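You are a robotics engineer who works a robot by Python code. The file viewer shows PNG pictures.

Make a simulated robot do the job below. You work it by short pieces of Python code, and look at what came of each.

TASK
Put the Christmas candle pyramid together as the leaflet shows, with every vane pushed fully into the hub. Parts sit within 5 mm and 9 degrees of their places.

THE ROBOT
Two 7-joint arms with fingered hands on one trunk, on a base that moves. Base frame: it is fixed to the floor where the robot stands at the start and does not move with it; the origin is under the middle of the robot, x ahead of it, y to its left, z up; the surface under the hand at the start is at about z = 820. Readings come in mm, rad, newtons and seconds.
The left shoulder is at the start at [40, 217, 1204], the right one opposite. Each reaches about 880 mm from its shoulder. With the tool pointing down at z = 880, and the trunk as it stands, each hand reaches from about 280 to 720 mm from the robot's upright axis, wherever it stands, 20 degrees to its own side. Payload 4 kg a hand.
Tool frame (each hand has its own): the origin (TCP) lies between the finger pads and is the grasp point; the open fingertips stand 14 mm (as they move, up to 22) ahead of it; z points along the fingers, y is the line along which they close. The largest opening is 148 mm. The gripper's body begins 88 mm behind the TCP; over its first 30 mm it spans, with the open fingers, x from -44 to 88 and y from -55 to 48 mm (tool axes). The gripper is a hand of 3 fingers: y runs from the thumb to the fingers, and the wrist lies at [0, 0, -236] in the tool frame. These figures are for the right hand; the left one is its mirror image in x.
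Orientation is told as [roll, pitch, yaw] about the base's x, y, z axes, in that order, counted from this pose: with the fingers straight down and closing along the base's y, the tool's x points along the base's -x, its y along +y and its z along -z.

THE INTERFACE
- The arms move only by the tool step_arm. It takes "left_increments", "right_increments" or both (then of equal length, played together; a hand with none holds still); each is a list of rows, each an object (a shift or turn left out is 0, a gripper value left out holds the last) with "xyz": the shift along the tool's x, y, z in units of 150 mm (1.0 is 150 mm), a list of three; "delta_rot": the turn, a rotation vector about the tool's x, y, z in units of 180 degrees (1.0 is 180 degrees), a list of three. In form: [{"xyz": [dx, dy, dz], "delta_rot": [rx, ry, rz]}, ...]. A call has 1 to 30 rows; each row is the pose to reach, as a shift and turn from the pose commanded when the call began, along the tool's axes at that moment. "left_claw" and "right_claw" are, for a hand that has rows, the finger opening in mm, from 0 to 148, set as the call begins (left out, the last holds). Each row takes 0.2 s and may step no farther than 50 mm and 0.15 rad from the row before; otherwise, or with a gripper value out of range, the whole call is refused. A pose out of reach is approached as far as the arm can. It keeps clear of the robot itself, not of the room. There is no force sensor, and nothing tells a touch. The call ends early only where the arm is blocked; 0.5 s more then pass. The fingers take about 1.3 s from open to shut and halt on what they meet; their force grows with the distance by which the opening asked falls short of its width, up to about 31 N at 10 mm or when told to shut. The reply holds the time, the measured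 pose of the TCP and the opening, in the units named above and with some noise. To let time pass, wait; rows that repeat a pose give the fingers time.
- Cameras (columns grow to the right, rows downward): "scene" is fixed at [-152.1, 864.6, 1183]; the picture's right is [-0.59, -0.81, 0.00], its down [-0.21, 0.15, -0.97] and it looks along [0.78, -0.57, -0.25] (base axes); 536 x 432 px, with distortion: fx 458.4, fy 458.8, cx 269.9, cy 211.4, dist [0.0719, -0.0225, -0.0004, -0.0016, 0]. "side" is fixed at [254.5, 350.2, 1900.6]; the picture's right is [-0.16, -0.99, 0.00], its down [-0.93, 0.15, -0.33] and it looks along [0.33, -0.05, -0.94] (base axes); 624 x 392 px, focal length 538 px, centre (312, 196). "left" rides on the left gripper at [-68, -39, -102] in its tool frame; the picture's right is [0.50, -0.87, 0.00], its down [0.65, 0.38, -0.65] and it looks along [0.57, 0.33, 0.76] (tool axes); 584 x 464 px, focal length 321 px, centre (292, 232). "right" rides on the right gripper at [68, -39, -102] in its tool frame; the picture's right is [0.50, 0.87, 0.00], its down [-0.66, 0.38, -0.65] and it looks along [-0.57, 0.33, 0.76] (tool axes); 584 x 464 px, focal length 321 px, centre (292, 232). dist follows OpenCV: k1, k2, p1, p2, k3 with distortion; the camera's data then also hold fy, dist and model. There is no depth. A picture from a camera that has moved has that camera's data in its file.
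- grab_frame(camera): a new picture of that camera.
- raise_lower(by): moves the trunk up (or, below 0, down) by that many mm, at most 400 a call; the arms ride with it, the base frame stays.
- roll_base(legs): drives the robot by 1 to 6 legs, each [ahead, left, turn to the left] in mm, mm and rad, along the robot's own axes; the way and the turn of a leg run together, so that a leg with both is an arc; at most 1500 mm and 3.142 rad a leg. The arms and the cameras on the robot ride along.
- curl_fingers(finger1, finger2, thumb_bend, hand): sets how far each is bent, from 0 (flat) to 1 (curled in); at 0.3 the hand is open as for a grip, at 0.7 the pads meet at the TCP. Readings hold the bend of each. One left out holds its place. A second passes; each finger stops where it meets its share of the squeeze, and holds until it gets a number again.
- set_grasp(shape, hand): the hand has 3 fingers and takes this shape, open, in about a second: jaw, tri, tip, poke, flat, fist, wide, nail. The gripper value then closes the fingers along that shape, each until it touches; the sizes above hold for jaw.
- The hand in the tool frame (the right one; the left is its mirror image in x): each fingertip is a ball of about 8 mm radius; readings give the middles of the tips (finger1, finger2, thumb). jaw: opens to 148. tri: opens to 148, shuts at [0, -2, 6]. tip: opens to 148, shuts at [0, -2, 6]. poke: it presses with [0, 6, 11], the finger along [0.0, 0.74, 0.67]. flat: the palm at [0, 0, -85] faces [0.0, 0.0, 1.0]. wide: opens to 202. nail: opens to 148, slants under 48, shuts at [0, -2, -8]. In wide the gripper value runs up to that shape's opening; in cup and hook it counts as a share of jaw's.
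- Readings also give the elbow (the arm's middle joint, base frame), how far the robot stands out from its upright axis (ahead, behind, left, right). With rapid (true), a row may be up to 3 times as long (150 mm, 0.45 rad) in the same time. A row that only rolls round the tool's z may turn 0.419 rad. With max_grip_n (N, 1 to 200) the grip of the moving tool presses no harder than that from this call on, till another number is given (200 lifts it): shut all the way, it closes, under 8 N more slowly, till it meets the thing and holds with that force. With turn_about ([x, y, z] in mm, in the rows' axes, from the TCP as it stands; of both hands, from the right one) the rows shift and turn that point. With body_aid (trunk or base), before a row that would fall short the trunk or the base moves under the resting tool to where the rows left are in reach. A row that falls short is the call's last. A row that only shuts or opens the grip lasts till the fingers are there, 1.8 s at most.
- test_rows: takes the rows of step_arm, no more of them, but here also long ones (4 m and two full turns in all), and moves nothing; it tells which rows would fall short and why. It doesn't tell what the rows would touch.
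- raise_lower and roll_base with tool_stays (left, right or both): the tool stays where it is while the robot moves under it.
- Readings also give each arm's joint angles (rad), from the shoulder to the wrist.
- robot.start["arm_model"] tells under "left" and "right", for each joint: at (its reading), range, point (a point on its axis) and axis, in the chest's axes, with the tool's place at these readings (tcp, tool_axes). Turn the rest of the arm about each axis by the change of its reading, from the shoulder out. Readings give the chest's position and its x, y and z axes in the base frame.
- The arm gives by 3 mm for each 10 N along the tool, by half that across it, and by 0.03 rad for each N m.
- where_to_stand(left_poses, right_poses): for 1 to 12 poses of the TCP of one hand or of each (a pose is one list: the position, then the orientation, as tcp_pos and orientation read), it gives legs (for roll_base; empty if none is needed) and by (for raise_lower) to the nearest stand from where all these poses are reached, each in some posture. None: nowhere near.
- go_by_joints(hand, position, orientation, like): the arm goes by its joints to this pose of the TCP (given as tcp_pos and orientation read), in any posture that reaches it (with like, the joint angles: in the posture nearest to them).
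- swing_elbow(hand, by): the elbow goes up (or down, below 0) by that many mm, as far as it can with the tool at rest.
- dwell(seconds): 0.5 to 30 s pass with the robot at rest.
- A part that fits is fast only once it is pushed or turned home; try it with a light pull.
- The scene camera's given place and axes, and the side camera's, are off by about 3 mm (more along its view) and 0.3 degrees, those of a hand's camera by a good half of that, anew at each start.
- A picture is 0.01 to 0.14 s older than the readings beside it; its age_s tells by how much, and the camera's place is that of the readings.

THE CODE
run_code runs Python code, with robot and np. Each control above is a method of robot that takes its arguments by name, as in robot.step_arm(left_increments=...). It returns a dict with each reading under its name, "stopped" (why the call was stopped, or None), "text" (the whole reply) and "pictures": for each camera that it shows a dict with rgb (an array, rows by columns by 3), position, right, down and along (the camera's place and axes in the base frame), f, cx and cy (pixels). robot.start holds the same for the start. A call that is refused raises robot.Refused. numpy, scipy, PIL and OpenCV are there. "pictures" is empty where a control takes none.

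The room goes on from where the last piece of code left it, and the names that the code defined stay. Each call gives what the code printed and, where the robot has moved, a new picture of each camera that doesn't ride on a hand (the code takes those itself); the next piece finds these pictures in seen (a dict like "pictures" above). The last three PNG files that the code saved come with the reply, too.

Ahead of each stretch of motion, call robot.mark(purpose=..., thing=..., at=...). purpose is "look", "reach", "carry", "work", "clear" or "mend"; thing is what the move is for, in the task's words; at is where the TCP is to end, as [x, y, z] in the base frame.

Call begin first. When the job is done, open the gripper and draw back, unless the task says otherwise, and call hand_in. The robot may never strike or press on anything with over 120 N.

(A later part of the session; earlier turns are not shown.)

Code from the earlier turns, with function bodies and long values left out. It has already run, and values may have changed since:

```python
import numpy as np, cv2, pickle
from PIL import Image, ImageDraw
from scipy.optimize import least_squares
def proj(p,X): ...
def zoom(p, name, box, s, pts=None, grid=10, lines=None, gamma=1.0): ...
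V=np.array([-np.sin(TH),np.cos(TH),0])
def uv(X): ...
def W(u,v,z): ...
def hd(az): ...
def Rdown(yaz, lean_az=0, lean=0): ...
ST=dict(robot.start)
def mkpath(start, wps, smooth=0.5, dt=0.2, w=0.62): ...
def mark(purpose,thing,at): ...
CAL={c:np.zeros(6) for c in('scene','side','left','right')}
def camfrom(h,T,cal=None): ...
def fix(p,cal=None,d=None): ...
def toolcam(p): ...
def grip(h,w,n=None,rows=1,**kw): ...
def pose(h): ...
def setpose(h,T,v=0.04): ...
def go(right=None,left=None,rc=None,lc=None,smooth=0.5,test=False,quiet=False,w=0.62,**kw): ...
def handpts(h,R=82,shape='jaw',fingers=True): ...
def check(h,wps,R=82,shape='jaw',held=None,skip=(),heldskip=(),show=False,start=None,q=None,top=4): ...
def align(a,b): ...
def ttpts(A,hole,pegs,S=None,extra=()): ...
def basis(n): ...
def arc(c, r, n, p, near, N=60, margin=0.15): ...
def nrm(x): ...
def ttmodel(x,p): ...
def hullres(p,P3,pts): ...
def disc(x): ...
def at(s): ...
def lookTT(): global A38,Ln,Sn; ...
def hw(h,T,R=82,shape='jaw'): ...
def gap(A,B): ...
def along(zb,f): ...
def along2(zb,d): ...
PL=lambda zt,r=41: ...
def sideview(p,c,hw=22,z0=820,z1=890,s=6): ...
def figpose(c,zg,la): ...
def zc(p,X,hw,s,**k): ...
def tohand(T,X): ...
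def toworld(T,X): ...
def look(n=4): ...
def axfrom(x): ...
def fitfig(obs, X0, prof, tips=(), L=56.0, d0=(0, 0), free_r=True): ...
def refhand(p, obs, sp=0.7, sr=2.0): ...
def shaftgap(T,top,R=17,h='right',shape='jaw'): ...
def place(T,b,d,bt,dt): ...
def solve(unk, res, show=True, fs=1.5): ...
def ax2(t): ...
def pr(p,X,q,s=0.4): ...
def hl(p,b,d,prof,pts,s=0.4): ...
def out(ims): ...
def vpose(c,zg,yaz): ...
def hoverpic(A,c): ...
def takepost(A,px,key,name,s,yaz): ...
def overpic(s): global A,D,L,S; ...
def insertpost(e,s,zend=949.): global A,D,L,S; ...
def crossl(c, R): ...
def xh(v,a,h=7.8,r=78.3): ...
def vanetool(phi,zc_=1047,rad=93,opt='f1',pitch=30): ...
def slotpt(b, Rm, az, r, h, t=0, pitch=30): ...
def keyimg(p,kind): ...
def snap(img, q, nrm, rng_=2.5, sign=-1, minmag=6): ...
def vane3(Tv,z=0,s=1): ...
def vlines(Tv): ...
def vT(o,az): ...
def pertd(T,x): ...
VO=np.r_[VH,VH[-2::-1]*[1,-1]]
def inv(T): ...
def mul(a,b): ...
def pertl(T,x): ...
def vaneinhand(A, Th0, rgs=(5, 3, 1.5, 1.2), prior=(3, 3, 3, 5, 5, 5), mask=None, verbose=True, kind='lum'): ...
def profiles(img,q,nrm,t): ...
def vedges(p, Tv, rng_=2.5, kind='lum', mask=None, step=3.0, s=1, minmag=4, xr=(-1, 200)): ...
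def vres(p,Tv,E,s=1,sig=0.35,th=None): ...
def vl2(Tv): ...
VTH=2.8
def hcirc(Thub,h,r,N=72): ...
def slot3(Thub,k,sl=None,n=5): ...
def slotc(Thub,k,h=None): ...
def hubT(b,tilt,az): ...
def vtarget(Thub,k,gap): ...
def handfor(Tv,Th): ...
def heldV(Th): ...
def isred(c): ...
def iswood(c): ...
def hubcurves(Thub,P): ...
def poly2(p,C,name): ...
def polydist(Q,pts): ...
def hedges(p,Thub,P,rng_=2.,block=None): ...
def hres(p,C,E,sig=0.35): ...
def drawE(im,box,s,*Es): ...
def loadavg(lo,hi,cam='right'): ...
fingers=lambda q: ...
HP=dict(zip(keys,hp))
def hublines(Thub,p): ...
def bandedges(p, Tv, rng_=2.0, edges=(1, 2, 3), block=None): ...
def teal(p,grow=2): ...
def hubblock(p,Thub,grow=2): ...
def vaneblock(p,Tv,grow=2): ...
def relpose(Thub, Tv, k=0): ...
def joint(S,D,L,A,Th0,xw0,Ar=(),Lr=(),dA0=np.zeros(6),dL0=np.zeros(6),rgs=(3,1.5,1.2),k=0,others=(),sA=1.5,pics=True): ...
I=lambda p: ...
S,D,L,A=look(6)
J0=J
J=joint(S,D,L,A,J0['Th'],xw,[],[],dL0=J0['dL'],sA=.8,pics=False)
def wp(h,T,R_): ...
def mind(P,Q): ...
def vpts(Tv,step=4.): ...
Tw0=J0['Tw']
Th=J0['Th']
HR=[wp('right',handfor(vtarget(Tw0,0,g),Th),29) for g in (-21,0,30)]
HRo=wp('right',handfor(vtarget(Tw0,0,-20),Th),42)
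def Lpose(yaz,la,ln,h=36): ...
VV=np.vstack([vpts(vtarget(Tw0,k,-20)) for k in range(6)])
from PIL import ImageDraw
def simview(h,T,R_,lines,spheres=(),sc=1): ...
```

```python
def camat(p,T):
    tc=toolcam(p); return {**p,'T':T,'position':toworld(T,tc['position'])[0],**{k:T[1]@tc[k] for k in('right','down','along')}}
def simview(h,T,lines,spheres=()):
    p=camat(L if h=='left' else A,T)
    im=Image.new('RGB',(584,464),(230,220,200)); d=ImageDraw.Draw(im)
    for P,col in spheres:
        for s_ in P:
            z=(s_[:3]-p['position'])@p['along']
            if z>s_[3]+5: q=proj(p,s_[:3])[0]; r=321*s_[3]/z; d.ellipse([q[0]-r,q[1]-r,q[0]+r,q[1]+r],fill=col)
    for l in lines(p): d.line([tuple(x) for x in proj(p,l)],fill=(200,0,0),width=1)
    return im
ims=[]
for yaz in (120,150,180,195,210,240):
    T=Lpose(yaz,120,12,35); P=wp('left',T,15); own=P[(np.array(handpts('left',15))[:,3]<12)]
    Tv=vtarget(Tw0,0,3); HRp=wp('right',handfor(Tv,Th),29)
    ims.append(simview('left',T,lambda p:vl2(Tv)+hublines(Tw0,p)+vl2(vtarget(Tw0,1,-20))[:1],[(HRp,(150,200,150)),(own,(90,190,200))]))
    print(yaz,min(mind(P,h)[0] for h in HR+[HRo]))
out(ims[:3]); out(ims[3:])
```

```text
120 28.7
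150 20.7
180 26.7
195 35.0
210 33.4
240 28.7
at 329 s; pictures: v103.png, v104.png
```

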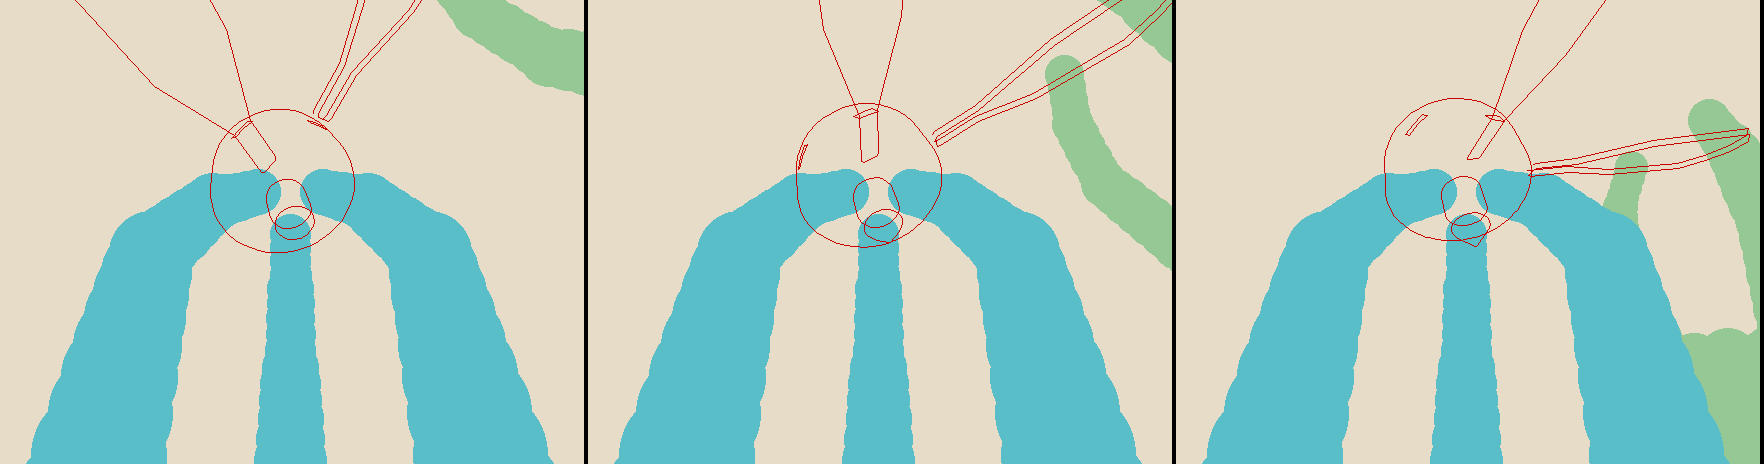

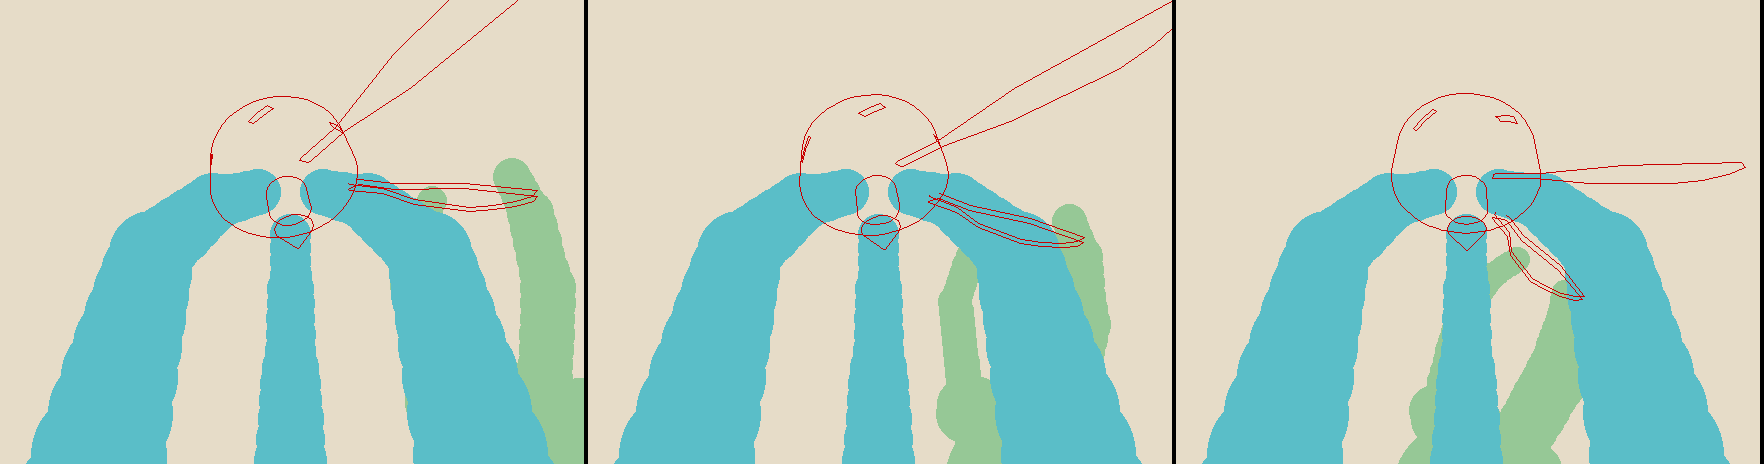

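```python
def Lpose(Tw,yaz,la,ln,h=36):
    R=Rdown(yaz,la,ln); return (toworld(Tw,[0,0,h])[0]-8*R[:,2],R)
TL=Lpose(J['Tw'],120,90,12,35); TL=(TL[0]+1.5*hd(330),TL[1]); print(uv(TL[0]))
T=pose('left')
wps=[(W(593,500,1128),Rdown(185,92,11),200),(TL[0]+[0,0,56]+12*V,TL[1],200),(TL[0]+[0,0,16],TL[1],70)]
pth=mkpath(T,wps,0.5); print(type(pth),len(pth))
HRn=wp('right',pose('right'),29)
try:
    print([mind(wp('left',x,50),HRn)[0] for x in pth]); print([mind(wp('left',x,30),HRn)[0] for x in pth])
except Exception as e: print(e,pth[0])
check('left',wps,R=35,top=6)
print(go(left=wps,test=True))
```

```text
[ 595.65  380.22 1075.44]
<class 'list'> 23
[178.7, 172.4, 163.0, 155.3, 148.2, 142.6, 137.7, 133.0, 129.5, 123.3, 107.9, 92.7, 77.5, 63.4, 50.5, 40.9, 34.9, 31.3, 23.1, 20.1, 19.4, 18.6, 18.1]
[192.5, 186.1, 176.4, 167.8, 160.6, 153.8, 147.4, 142.3, 137.9, 130.4, 117.4, 103.9, 90.5, 78.2, 66.9, 58.3, 51.1, 44.5, 36.7, 32.1, 27.7, 25.9, 25.5]
clear: [(('hand', 'hubm'), 7, 22), (('hand', 'fin'), 11, 20), (('hand', 'shaft'), 28, 22), (('hand', 'boss'), 86, 22), (('hand', 'armD25'), 102, 22), (('hand', 'armD45'), 102, 22)] q [ 1.69 -0.02 -1.7   1.15 -1.73  1.67 -1.03] err 0.0
23 rows: ok
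True
at 329 s; pictures: scene, side
```

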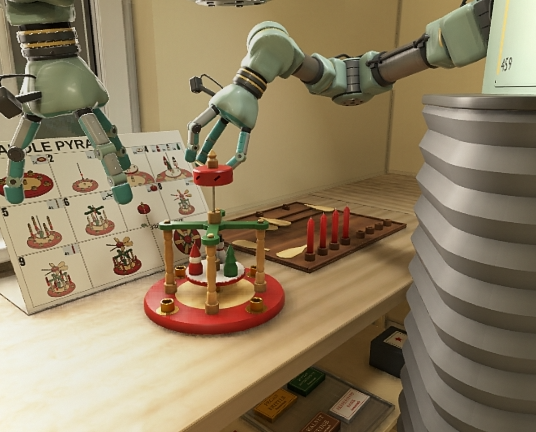

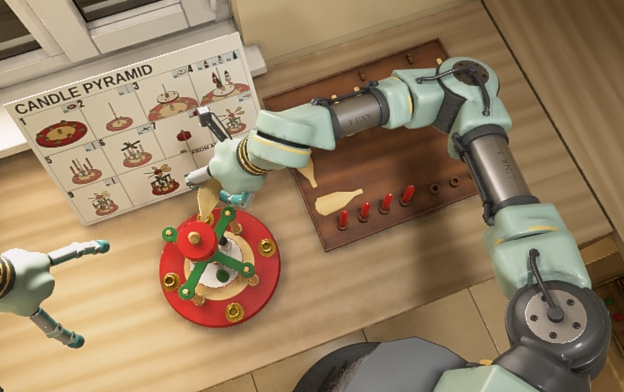

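```python
def Lpose(Tw,yaz,la,ln,h=36):
    R=Rdown(yaz,la,ln); return (toworld(Tw,[0,0,h])[0]-6*R[:,2],R)
TL=Lpose(J['Tw'],120,90,12,35); TL=(TL[0]+1.5*hd(330),TL[1])
wps=[(W(593,500,1126),Rdown(185,92,11),220),(TL[0]+[0,0,54]+12*V,TL[1],200),(TL[0]+[0,0,13],TL[1],80)]
mark('reach','hub (to steady it)',TL[0])
go(left=wps,lc=44)
S,D,L,A=look(6)
out([zoom(L,None,(150,0,450,300),4,lines=hublines(J['Tw'],L)+vl2(J['Tv'])),I(A)])
```

```text
left uv [ 594.79  380.7  1086.88] xyz [ 500.04  498.67 1086.88] z [-0.   -0.21 -0.98] y [-0.51  0.84 -0.18] w 43.4 q [ 1.6  -0.01 -1.55  1.17 -1.94  1.8  -1.04] el [ 342.  554. 1313.] t 333.5
  raw miss [-0.86  0.9   0.4 ] rot deg [-0.1   0.34  0.31] rows 22
at 333 s; pictures: scene, side, v105.png
```

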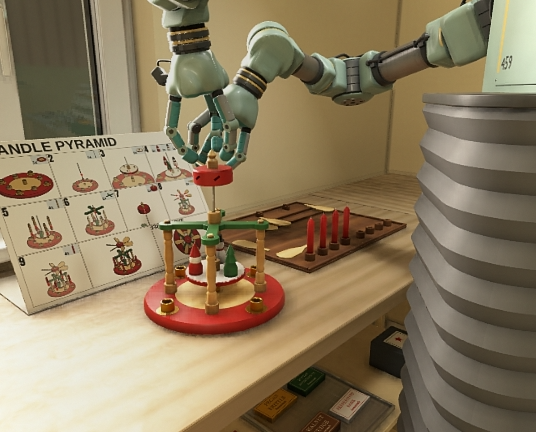

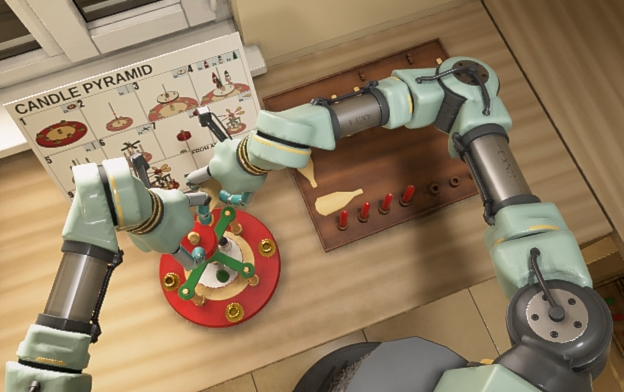

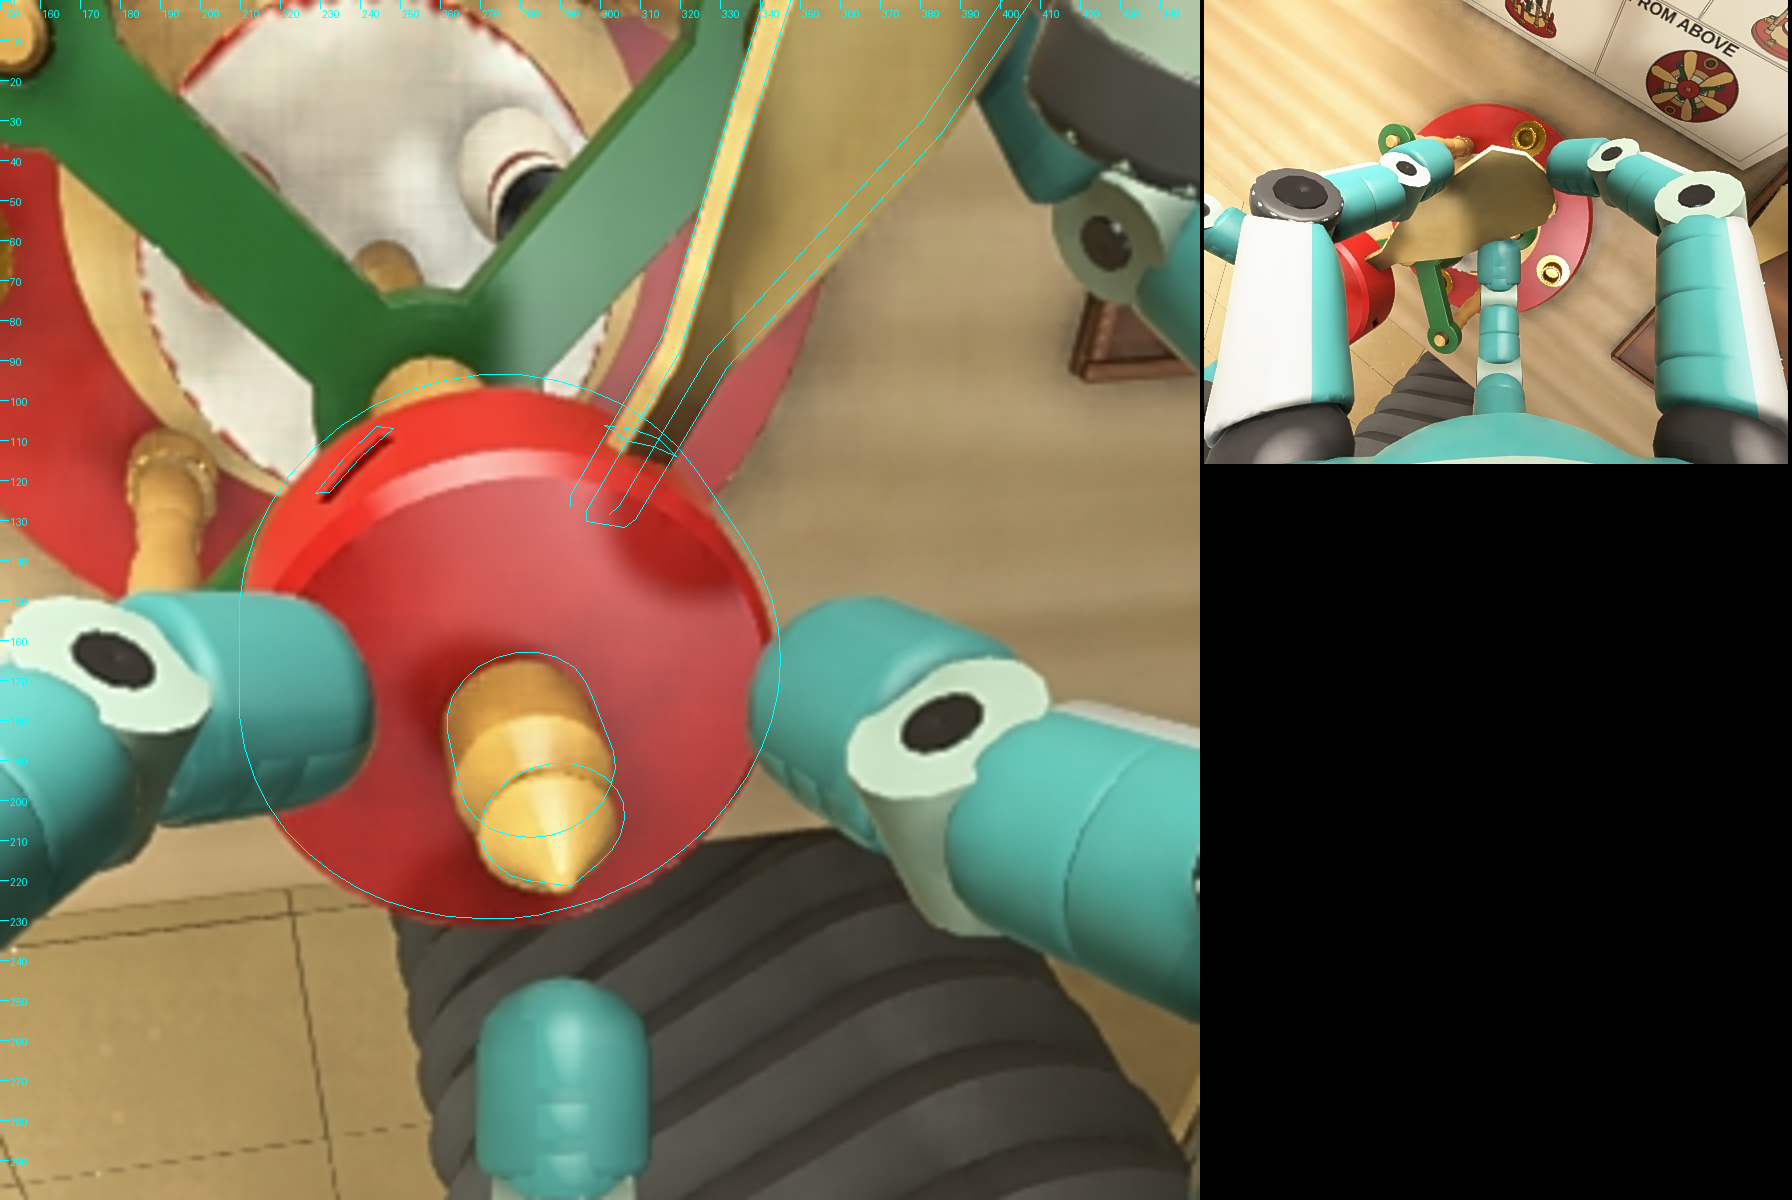

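```python
def joint2(S,D,L,A,Th0,xw0,dA0=np.zeros(6),dL0=np.zeros(6),rgs=(4,2,1.2),k=0,others=(),sA=1.5,sL=1.5,pics=True,own=True,Ar=(),Lr=(),sw=(2,2,.5,2,2,10),sv=(2,2,2,3,3,3)):
    st={'dA':dA0.copy(),'dL':dL0.copy(),'xv':np.zeros(6),'xw':np.array(xw0,float)}; tcA={**A,**toolcam(A)}
    vh=lambda x:pertl(pertl(pertl(Th0,[70,0,0,0,0,0]),x),[-70,0,0,0,0,0])
    tA,tL,tS,tD=teal(A),teal(L),teal(S,1),teal(D,1); Z=np.zeros((0,4))
    def unpack(v):
        A_=fix(A,None,v['dA']); L_=fix(L,None,v['dL']); Th=vh(v['xv']); return A_,L_,Th,mul(A_['T'],Th),hubT(W(*v['xw'][:3]),v['xw'][3:5],v['xw'][5])
    for rg in rgs:
        A_,L_,Th,Tv,Tw=unpack(st); hbL=hubblock(L_,Tw); ins=relpose(Tw,Tv,k)[0][0]; ov=[vtarget(Tw,j,-20) for j in others]
        def blk(p,t_,own_=True):
            bs=[vaneblock(p,x,1 if p is S or p is D else 2) for x in ov+([Tv] if own and own_ else [])]
            return lambda q:t_(q)|np.any([b(q) for b in bs]+[np.zeros(len(q),bool)],0)
        xr=(max(-1,1.5-ins),200)
        EvA=vedges(tcA,Th,min(rg,2),xr=xr) if own else Z
        EvL=vedges(L_,Tv,rg,mask=lambda q:not tL(q[None])[0],xr=xr,step=4) if own else Z
        Eo=[vedges(L_,x,rg,mask=lambda q:not(tL(q[None])[0] or hbL(q[None])[0]),xr=(23,200),step=6) if j in((k+1)%6,) else Z for j,x in zip(others,ov)]
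        EhA={n:e for n,e in hedges(A_,Tw,HP,min(rg,3),blk(A_,tA)).items() if n not in('cone','stem') and not(n[0]=='s' and int(n[1:]) in others)} if own else {}
        def okslot(E): return {n:e for n,e in E.items() if not(n[1:].isdigit() and int(n[1:]) in others)}
        EhL=okslot(hedges(L_,Tw,HP,rg,blk(L_,tL))); EhS=okslot(hedges(S,Tw,HP,1.2,blk(S,tS,False))); EhS={n:e for n,e in EhS.items() if n not in('cone','stem')}
        def res(v):
            A_,L_,Th,Tv,Tw=unpack(v); C=hubcurves(Tw,HP)
            return [vres(tcA,Th,EvA),vres(L_,Tv,EvL,sig=.5),hres(A_,C,EhA),hres(L_,C,EhL,.45),hres(S,C,EhS,.5),
                    np.concatenate([vres(L_,vtarget(Tw,j,-20),e,sig=3) for j,e in zip(others,Eo)]+[np.zeros(0)]),
                    np.concatenate([pr(A_,X,q,.7) for X,q in Ar]+[pr(L_,X,q,.7) for X,q in Lr]+[np.zeros(0)]),
                    v['dA']/np.array([sA]*3+[3]*3),v['dL']/np.array([sL]*3+[3]*3),v['xv']/np.array(sv),(v['xw']-xw0)/np.array(sw)]
        ks=list(st); x0=np.concatenate([st[k_] for k_ in ks]); un=lambda x:{k_:x[6*i:6*i+6] for i,k_ in enumerate(ks)}
        s=least_squares(lambda x:np.concatenate(res(un(x))),x0,loss='soft_l1',f_scale=1,x_scale='jac',max_nfev=15); st=un(s.x)
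    A_,L_,Th,Tv,Tw=unpack(st); cov=np.linalg.inv(s.jac.T@s.jac)
    def g(x): u_=unpack(un(x)); return np.concatenate(relpose(u_[4],u_[3],k))
    g0=g(s.x); Jg=np.array([(g(s.x+1e-3*e)-g0)/1e-3 for e in np.eye(len(s.x))]).T
    print('n',len(EvA),len(EvL),{n:len(e) for n,e in EhA.items()},{n:len(e) for n,e in EhL.items()},{n:len(e) for n,e in EhS.items()},'rms',[float(np.sqrt((r**2).mean()).round(2)) if len(r) else None for r in res(st)[:7]])
    print('dA',uv(st['dA'][:3]),'dL',uv(st['dL'][:3]),'hub',st['xw'].round(2),'in hand',Th[0].round(1),Th[1][:,0].round(3),Th[1][:,2].round(3))
    print('left tips centre in hub frame',mul(inv(Tw),(toworld(L_['T'],[0,0,6])[0],np.eye(3)))[0].round(2))
    if own: print('gap, along, across | pitch, nod, yaw:',g0.round(2),'+-',np.sqrt(np.diag(Jg@cov@Jg.T)).round(2))
    if pics:
        q=proj(L_,slotc(Tw,k))[0].astype(int); bl=(q[0]-110,max(q[1]-95,0),q[0]+70,max(q[1]-95,0)+225)
        ims=[drawE(zoom(L_,None,bl,5,lines=(vl2(Tv) if own else [])+hublines(Tw,L_)+[l for x in ov for l in vl2(x)[:1]]),bl,5,EhL,EvL)]
        if own:
            q=proj(A_,slotc(Tw,k))[0].astype(int); bx=(q[0]-28,q[1]-50,q[0]+72,q[1]+60); ims.append(drawE(zoom(A_,None,bx,10,lines=vl2(Tv)+hublines(Tw,A_)),bx,10,EhA,EvA))
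        out(ims)
    return dict(A=A_,L=L_,Th=Th,Tv=Tv,Tw=Tw,xw=st['xw'],dA=st['dA'],dL=st['dL'],rel=g0)
J1=J
J=joint2(S,D,L,A,J1['Th'],J1['xw'],sA=.8,sL=2,rgs=(5,3,1.5,1.2))
```

```text
n 111 57 {'body': 48} {'body': 118, 'cone': 7, 'stem': 9} {'body': 33, 's2': 9, 's3': 12} rms [0.56, 0.26, 0.17, 0.32, 0.28, None, None]
dA [-0.1  -0.32  0.38] dL [ 0.6  -0.16  0.16] hub [ 593.25  378.44 1032.52    1.35    3.65  329.15] in hand [-75.7 -37.7   8.4] [ 0.89  0.45 -0.03] [-0.04  0.01 -1.  ]
left tips centre in hub frame [ 1.73 -0.05 48.68]
gap, along, across | pitch, nod, yaw: [-10.01  -0.35  -0.52   2.05  -0.22   0.71] +- [0.31 0.49 0.41 0.41 0.65 0.79]
at 333 s; pictures: v106.png
```

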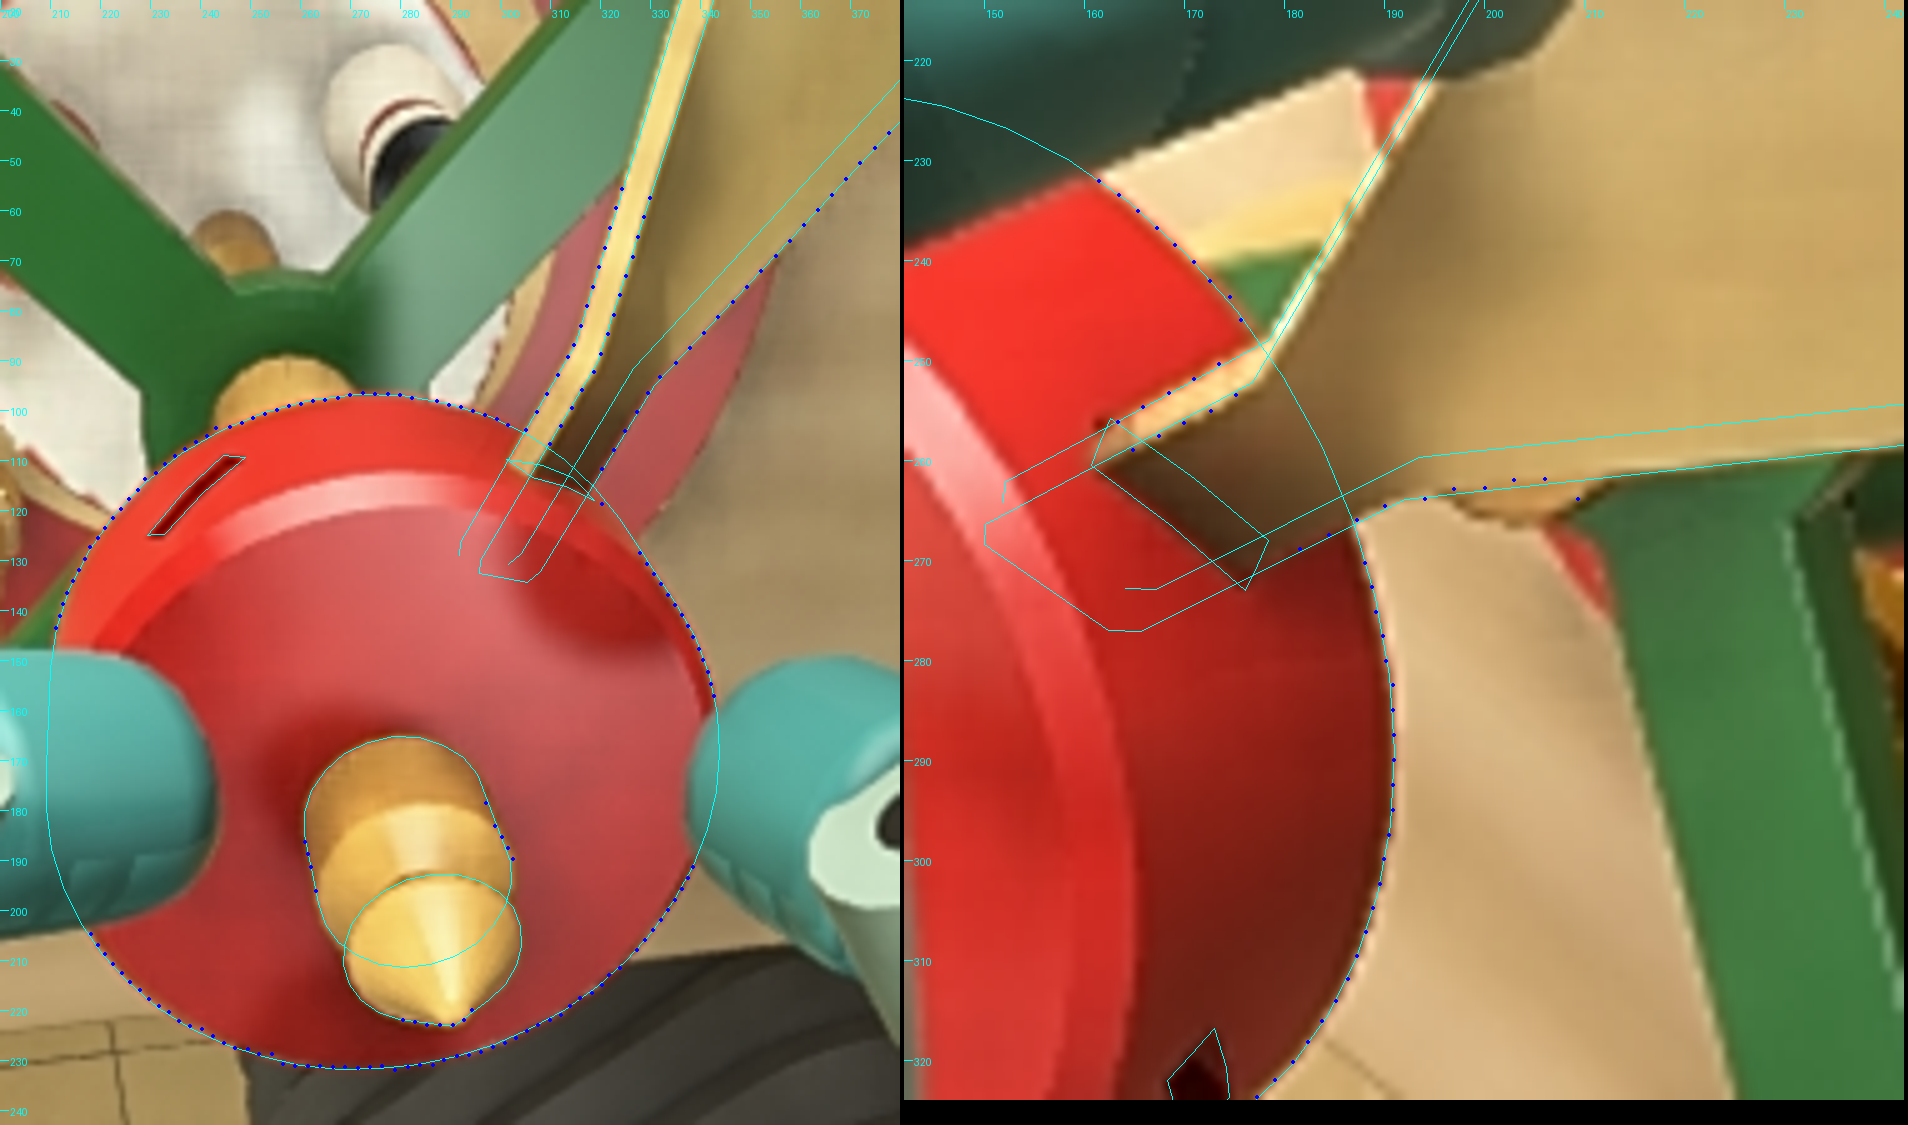

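```python
setpose('left',J['L']['T'],0.1)
TL=Lpose(J['Tw'],120,90,12,36); TL=(TL[0]+1.0*hd(330),TL[1])
go(left=[(*TL,22)],lc=25,smooth=.3)
grip('left',12,12)
S,D,L,A=look(4)
J=joint2(S,D,L,A,J['Th'],J['xw'],sA=.8,sL=1,dA0=J['dA'])
```

```text
left uv [ 594.43  380.34 1074.78] xyz [ 499.76  498.25 1074.78] z [ 0.   -0.21 -0.98] y [-0.5   0.85 -0.18] w 25.1 q [ 1.58 -0.   -1.55  1.18 -1.95  1.77 -1.03] el [ 339.  554. 1303.] t 334.7
  raw miss [-0.46 -0.43  1.13] rot deg [-0.03 -0.31 -0.23] rows 5
left width 16.2 tips [[-13.3, 6.9, 6.1], [13.1, 7.7, 4.9], [0.2, -14.1, 5.1]] bend [0.67, 0.67, 0.66] t 335.9
n 110 67 {'body': 47} {'body': 97, 'cone': 2} {'body': 27, 's2': 9, 's3': 12} rms [0.55, 0.37, 0.18, 0.34, 0.3, None, None]
dA [-0.07 -0.08  0.6 ] dL [ 0.75 -0.31  0.31] hub [ 592.68  377.65 1033.05    3.06    5.54  330.6 ] in hand [-75.6 -37.9   7.9] [ 0.89  0.45 -0.03] [-0.03  0.   -1.  ]
left tips centre in hub frame [ 1.64 -0.2  36.41]
gap, along, across | pitch, nod, yaw: [-10.25  -0.02  -0.34   2.87  -0.85  -0.45] +- [0.32 0.48 0.42 0.45 0.73 0.83]
at 336 s; pictures: scene, side, v107.png
```

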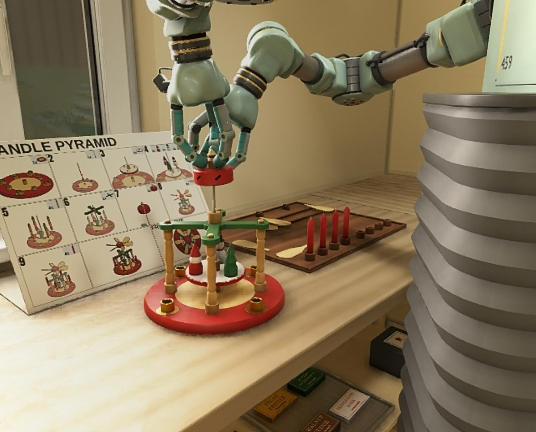

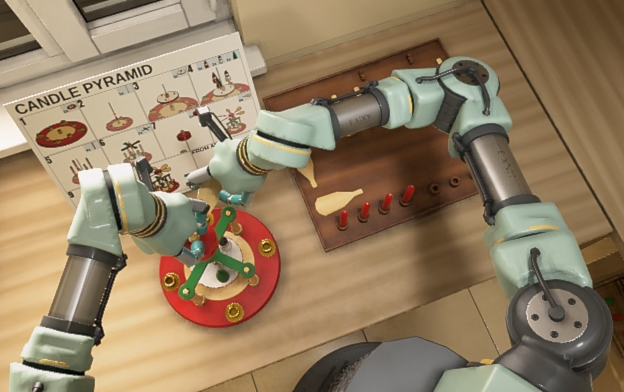

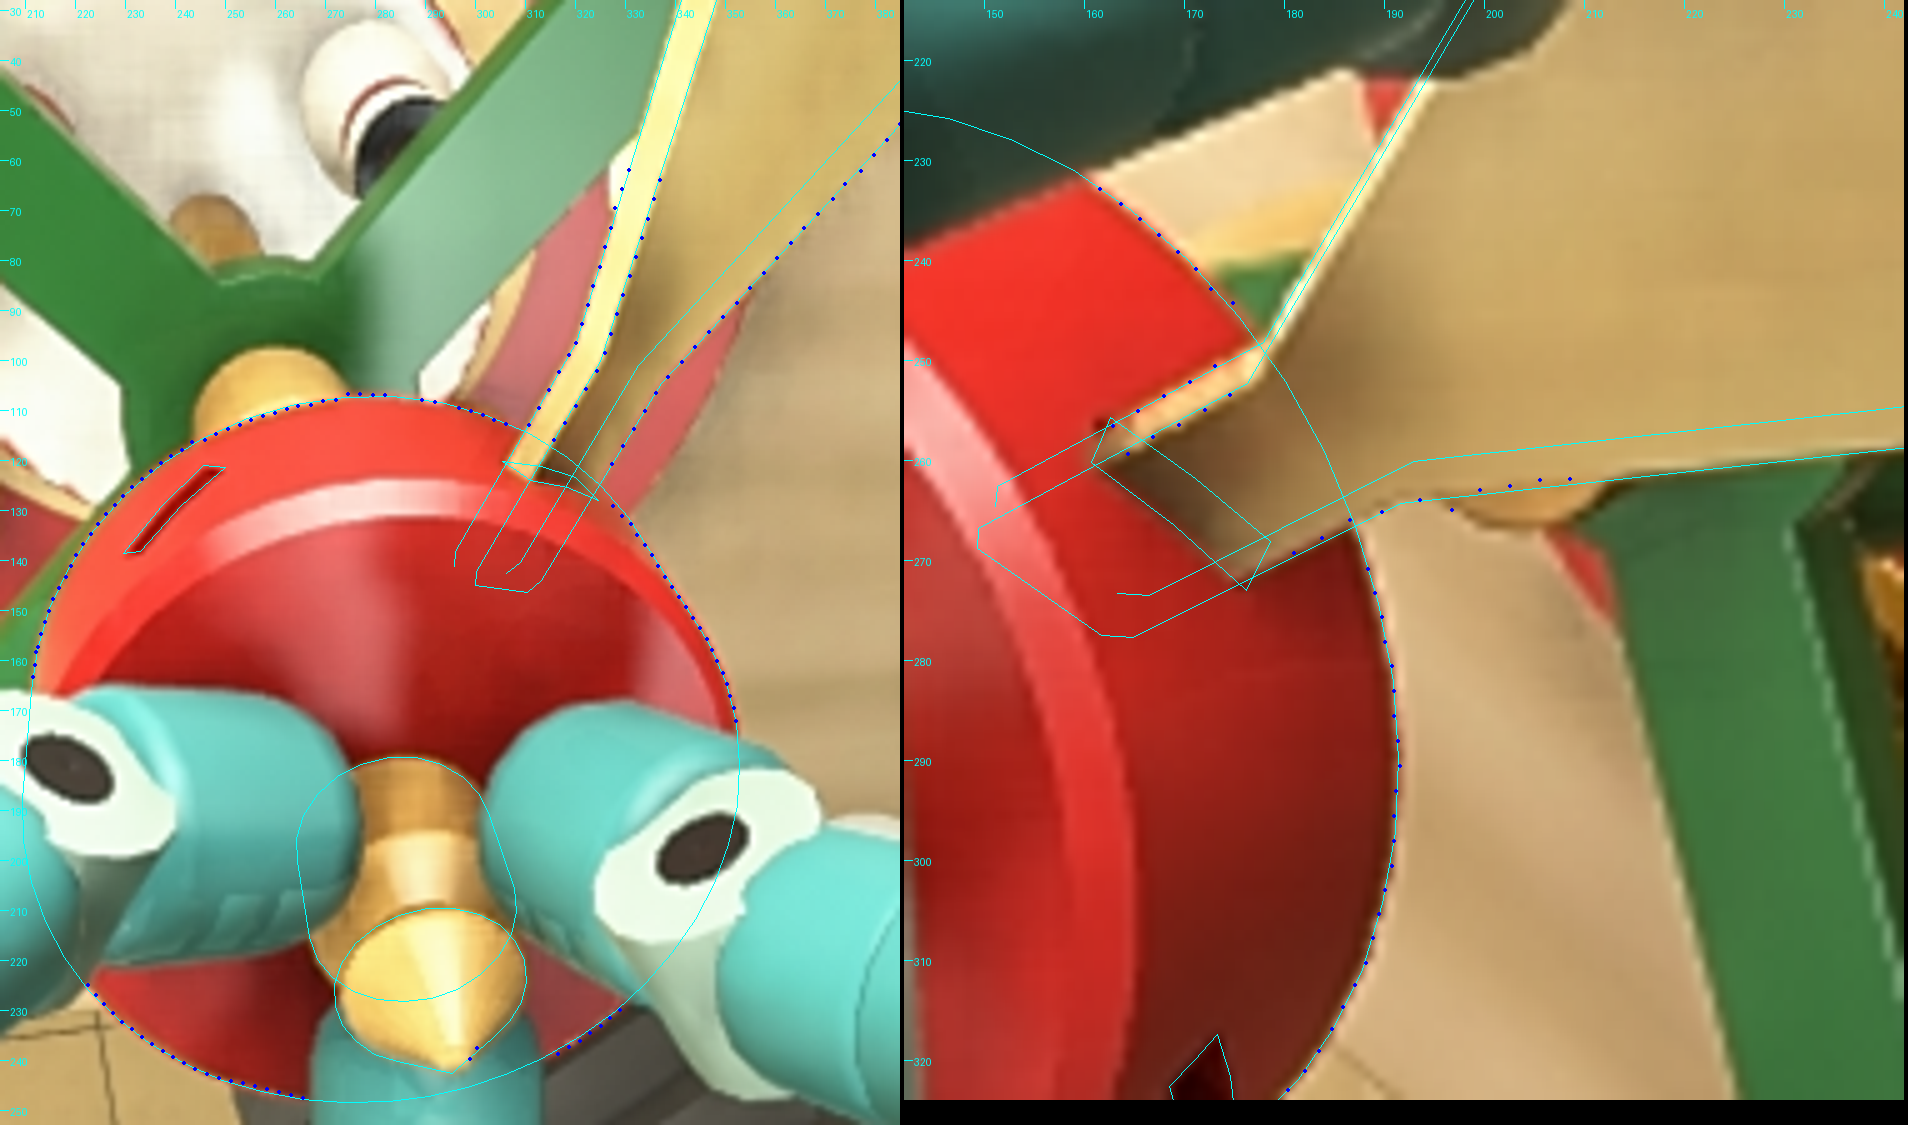

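```python
setpose('left',J['L']['T'],0.1); setpose('right',J['A']['T'],0.1)
ex=J['Tv'][1][:,0]; print(uv(ex))
mark('work','push first vane into the hub',pose('right')[0])
T=pose('left')
go(left=[(T[0]+6*ex,T[1],7)],smooth=.2)
print(ST['left_fingertips'],ST['right_fingertips'])
S,D,L,A=look(4)
xw=J['xw'].copy(); xw[:2]+=3*uv(ex)[:2]
J=joint2(S,D,L,A,J['Th'],xw,sA=.8,sL=1,rgs=(8,5,3,1.5,1.2),sw=(3,3,.5,3,3,10))
```

```text
[ 0.86 -0.5   0.01]
left uv [ 600.18  376.76 1075.08] xyz [ 506.14  495.97 1075.08] z [ 0.   -0.21 -0.98] y [-0.5   0.85 -0.18] w 16.2 q [ 1.58 -0.02 -1.55  1.15 -1.94  1.77 -1.04] el [ 342.  544. 1305.] t 337.5
  raw miss [-0.31 -0.4  -0.74] rot deg [-0.17  0.   -0.06] rows 6
[[-11.5, 8.8, 5.0], [13.1, 7.4, 5.1], [0.2, -14.1, 5.1]] [[25.3, 14.4, 5.6], [-25.5, 15.2, 5.9], [0.5, -29.1, 5.8]]
n 101 55 {'body': 49} {'body': 99, 'cone': 2} {'body': 30, 's2': 9, 's3': 12} rms [0.54, 0.38, 0.15, 0.35, 0.3, None, None]
dA [ 0.11 -0.12  0.37] dL [-0.45  0.21  0.05] hub [ 596.7   374.8  1032.74    4.08    4.97  331.54] in hand [-75.7 -37.5   8.7] [ 0.9   0.44 -0.03] [-0.04 -0.   -1.  ]
left tips centre in hub frame [ 1.79 -0.04 36.6 ]
gap, along, across | pitch, nod, yaw: [-15.12   0.05  -0.66   2.8   -2.5   -0.55] +- [0.29 0.49 0.43 0.46 0.7  0.81]
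at 338 s; pictures: scene, side, v108.png
```

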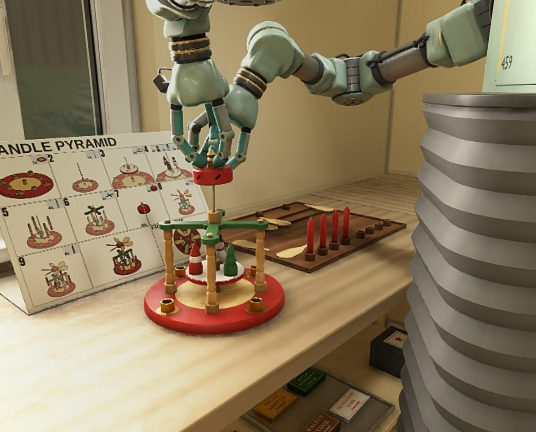

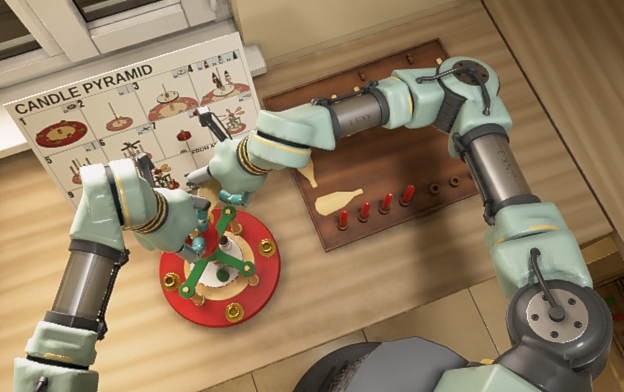

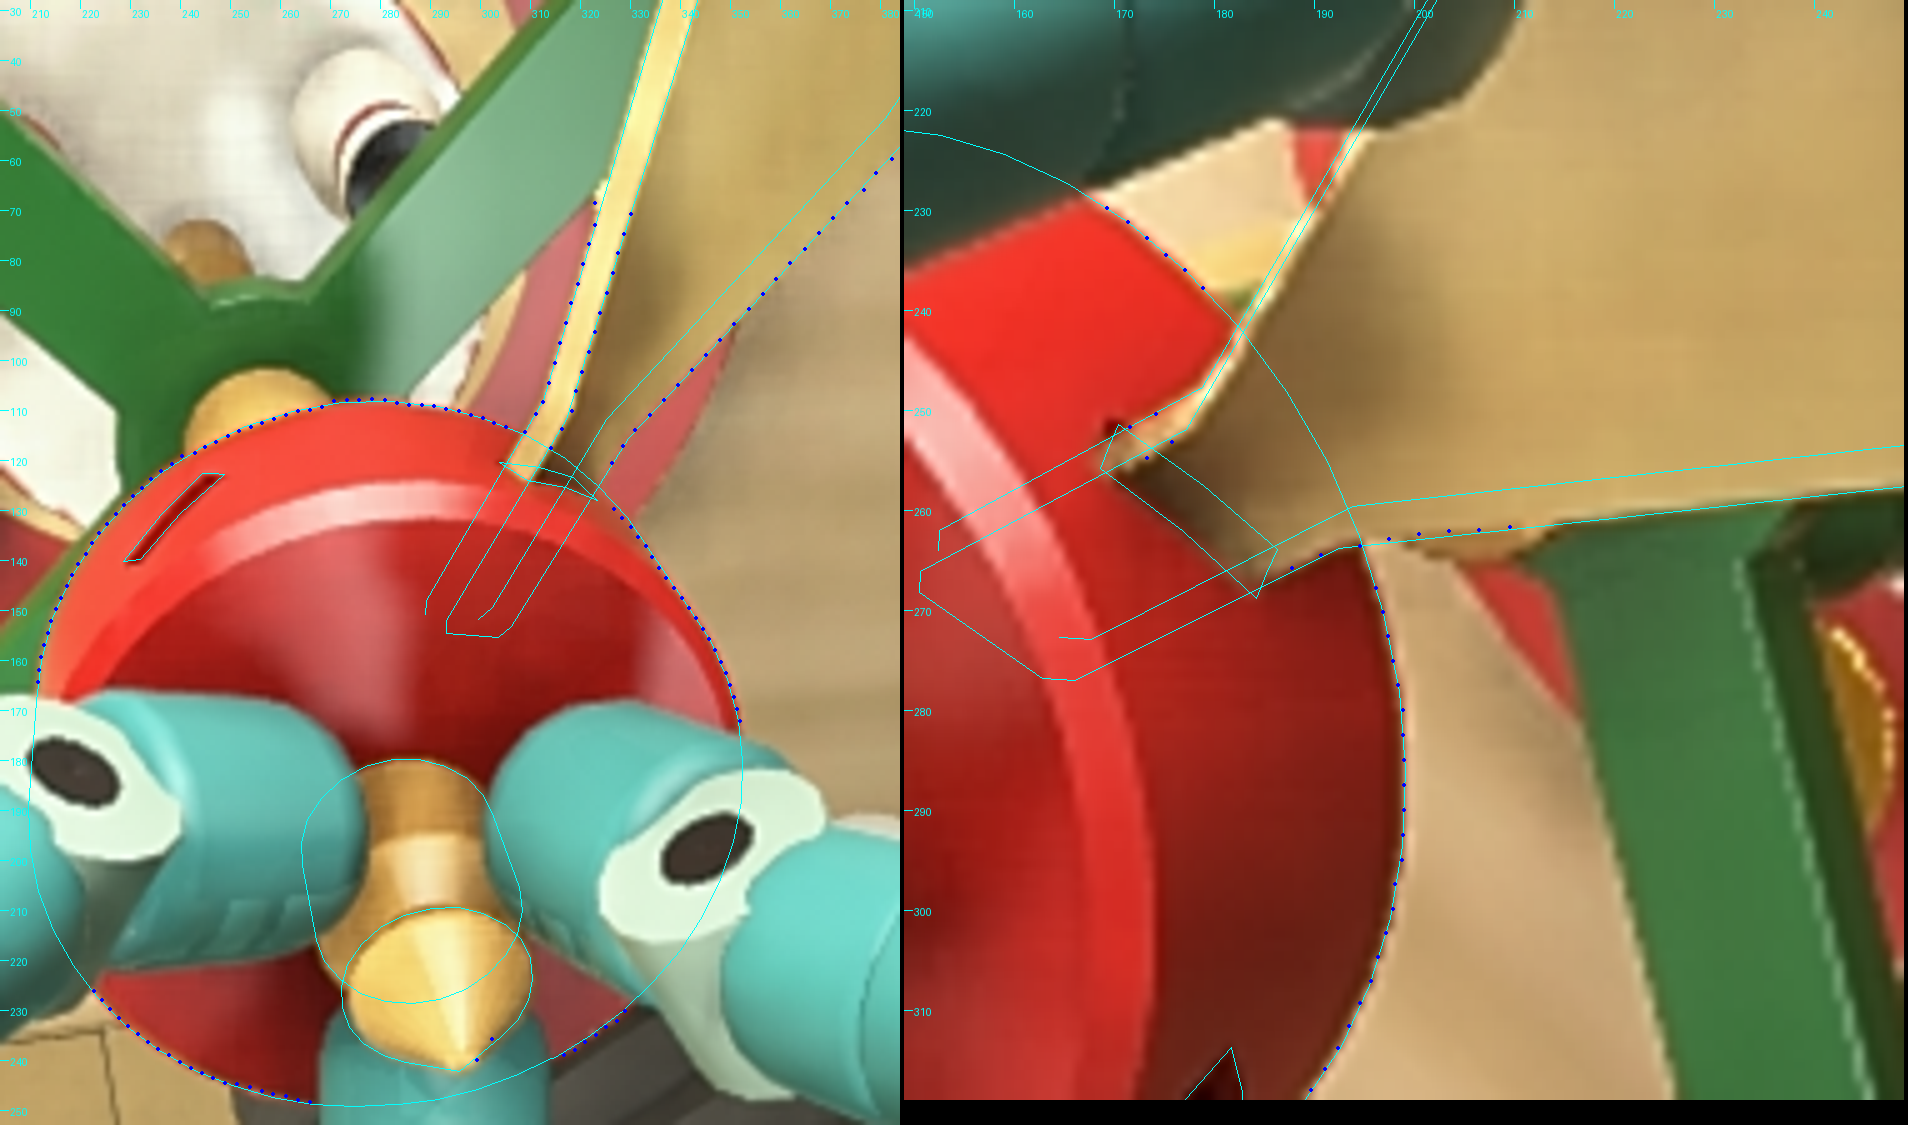

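```python
setpose('left',J['L']['T'],0.1); setpose('right',J['A']['T'],0.1)
ex=J['Tv'][1][:,0]; T=pose('right')
go(right=[(T[0]-6.5*ex,T[1],7)],smooth=.2)
print(ST['left_fingertips'],ST['right_fingertips'])
S,D,L,A=look(4)
J=joint2(S,D,L,A,J['Th'],J['xw'],sA=.8,sL=1,rgs=(6,3,1.5,1.2),sw=(3,3,.5,3,3,10))
```

```text
right uv [ 678.46  325.32 1051.72] xyz [ 593.58  462.39 1051.72] z [ 0.26  0.48 -0.84] y [ 0.02 -0.87 -0.49] w 42.8 q [ 1.11  0.86 -1.11  2.03 -2.58  1.56 -0.29] el [ 612.  -63. 1198.] t 339.3
  raw miss [ 1.81  1.24 -1.48] rot deg [ 0.1  -0.1  -0.06] rows 6
[[-12.4, 8.6, 4.4], [12.9, 8.3, 5.4], [0.2, -13.5, 5.2]] [[26.0, 15.5, 6.1], [-25.5, 15.2, 5.9], [0.5, -29.1, 5.8]]
n 94 49 {'body': 51} {'body': 96, 'cone': 1} {'body': 27, 's2': 9, 's3': 12} rms [0.56, 0.46, 0.17, 0.34, 0.29, None, None]
dA [ 0.24 -0.2  -0.36] dL [-0.18 -0.05 -0.15] hub [ 595.72  375.94 1033.03    5.53    2.91  331.27] in hand [-75.  -37.1   7.8] [ 0.9   0.44 -0.02] [-0.03  0.   -1.  ]
left tips centre in hub frame [ 2.26 -0.45 36.01]
gap, along, across | pitch, nod, yaw: [-19.03  -0.2   -0.99   2.23  -2.85   0.45] +- [0.3  0.74 0.59 0.49 0.73 0.85]
at 339 s; pictures: scene, side, v109.png
```

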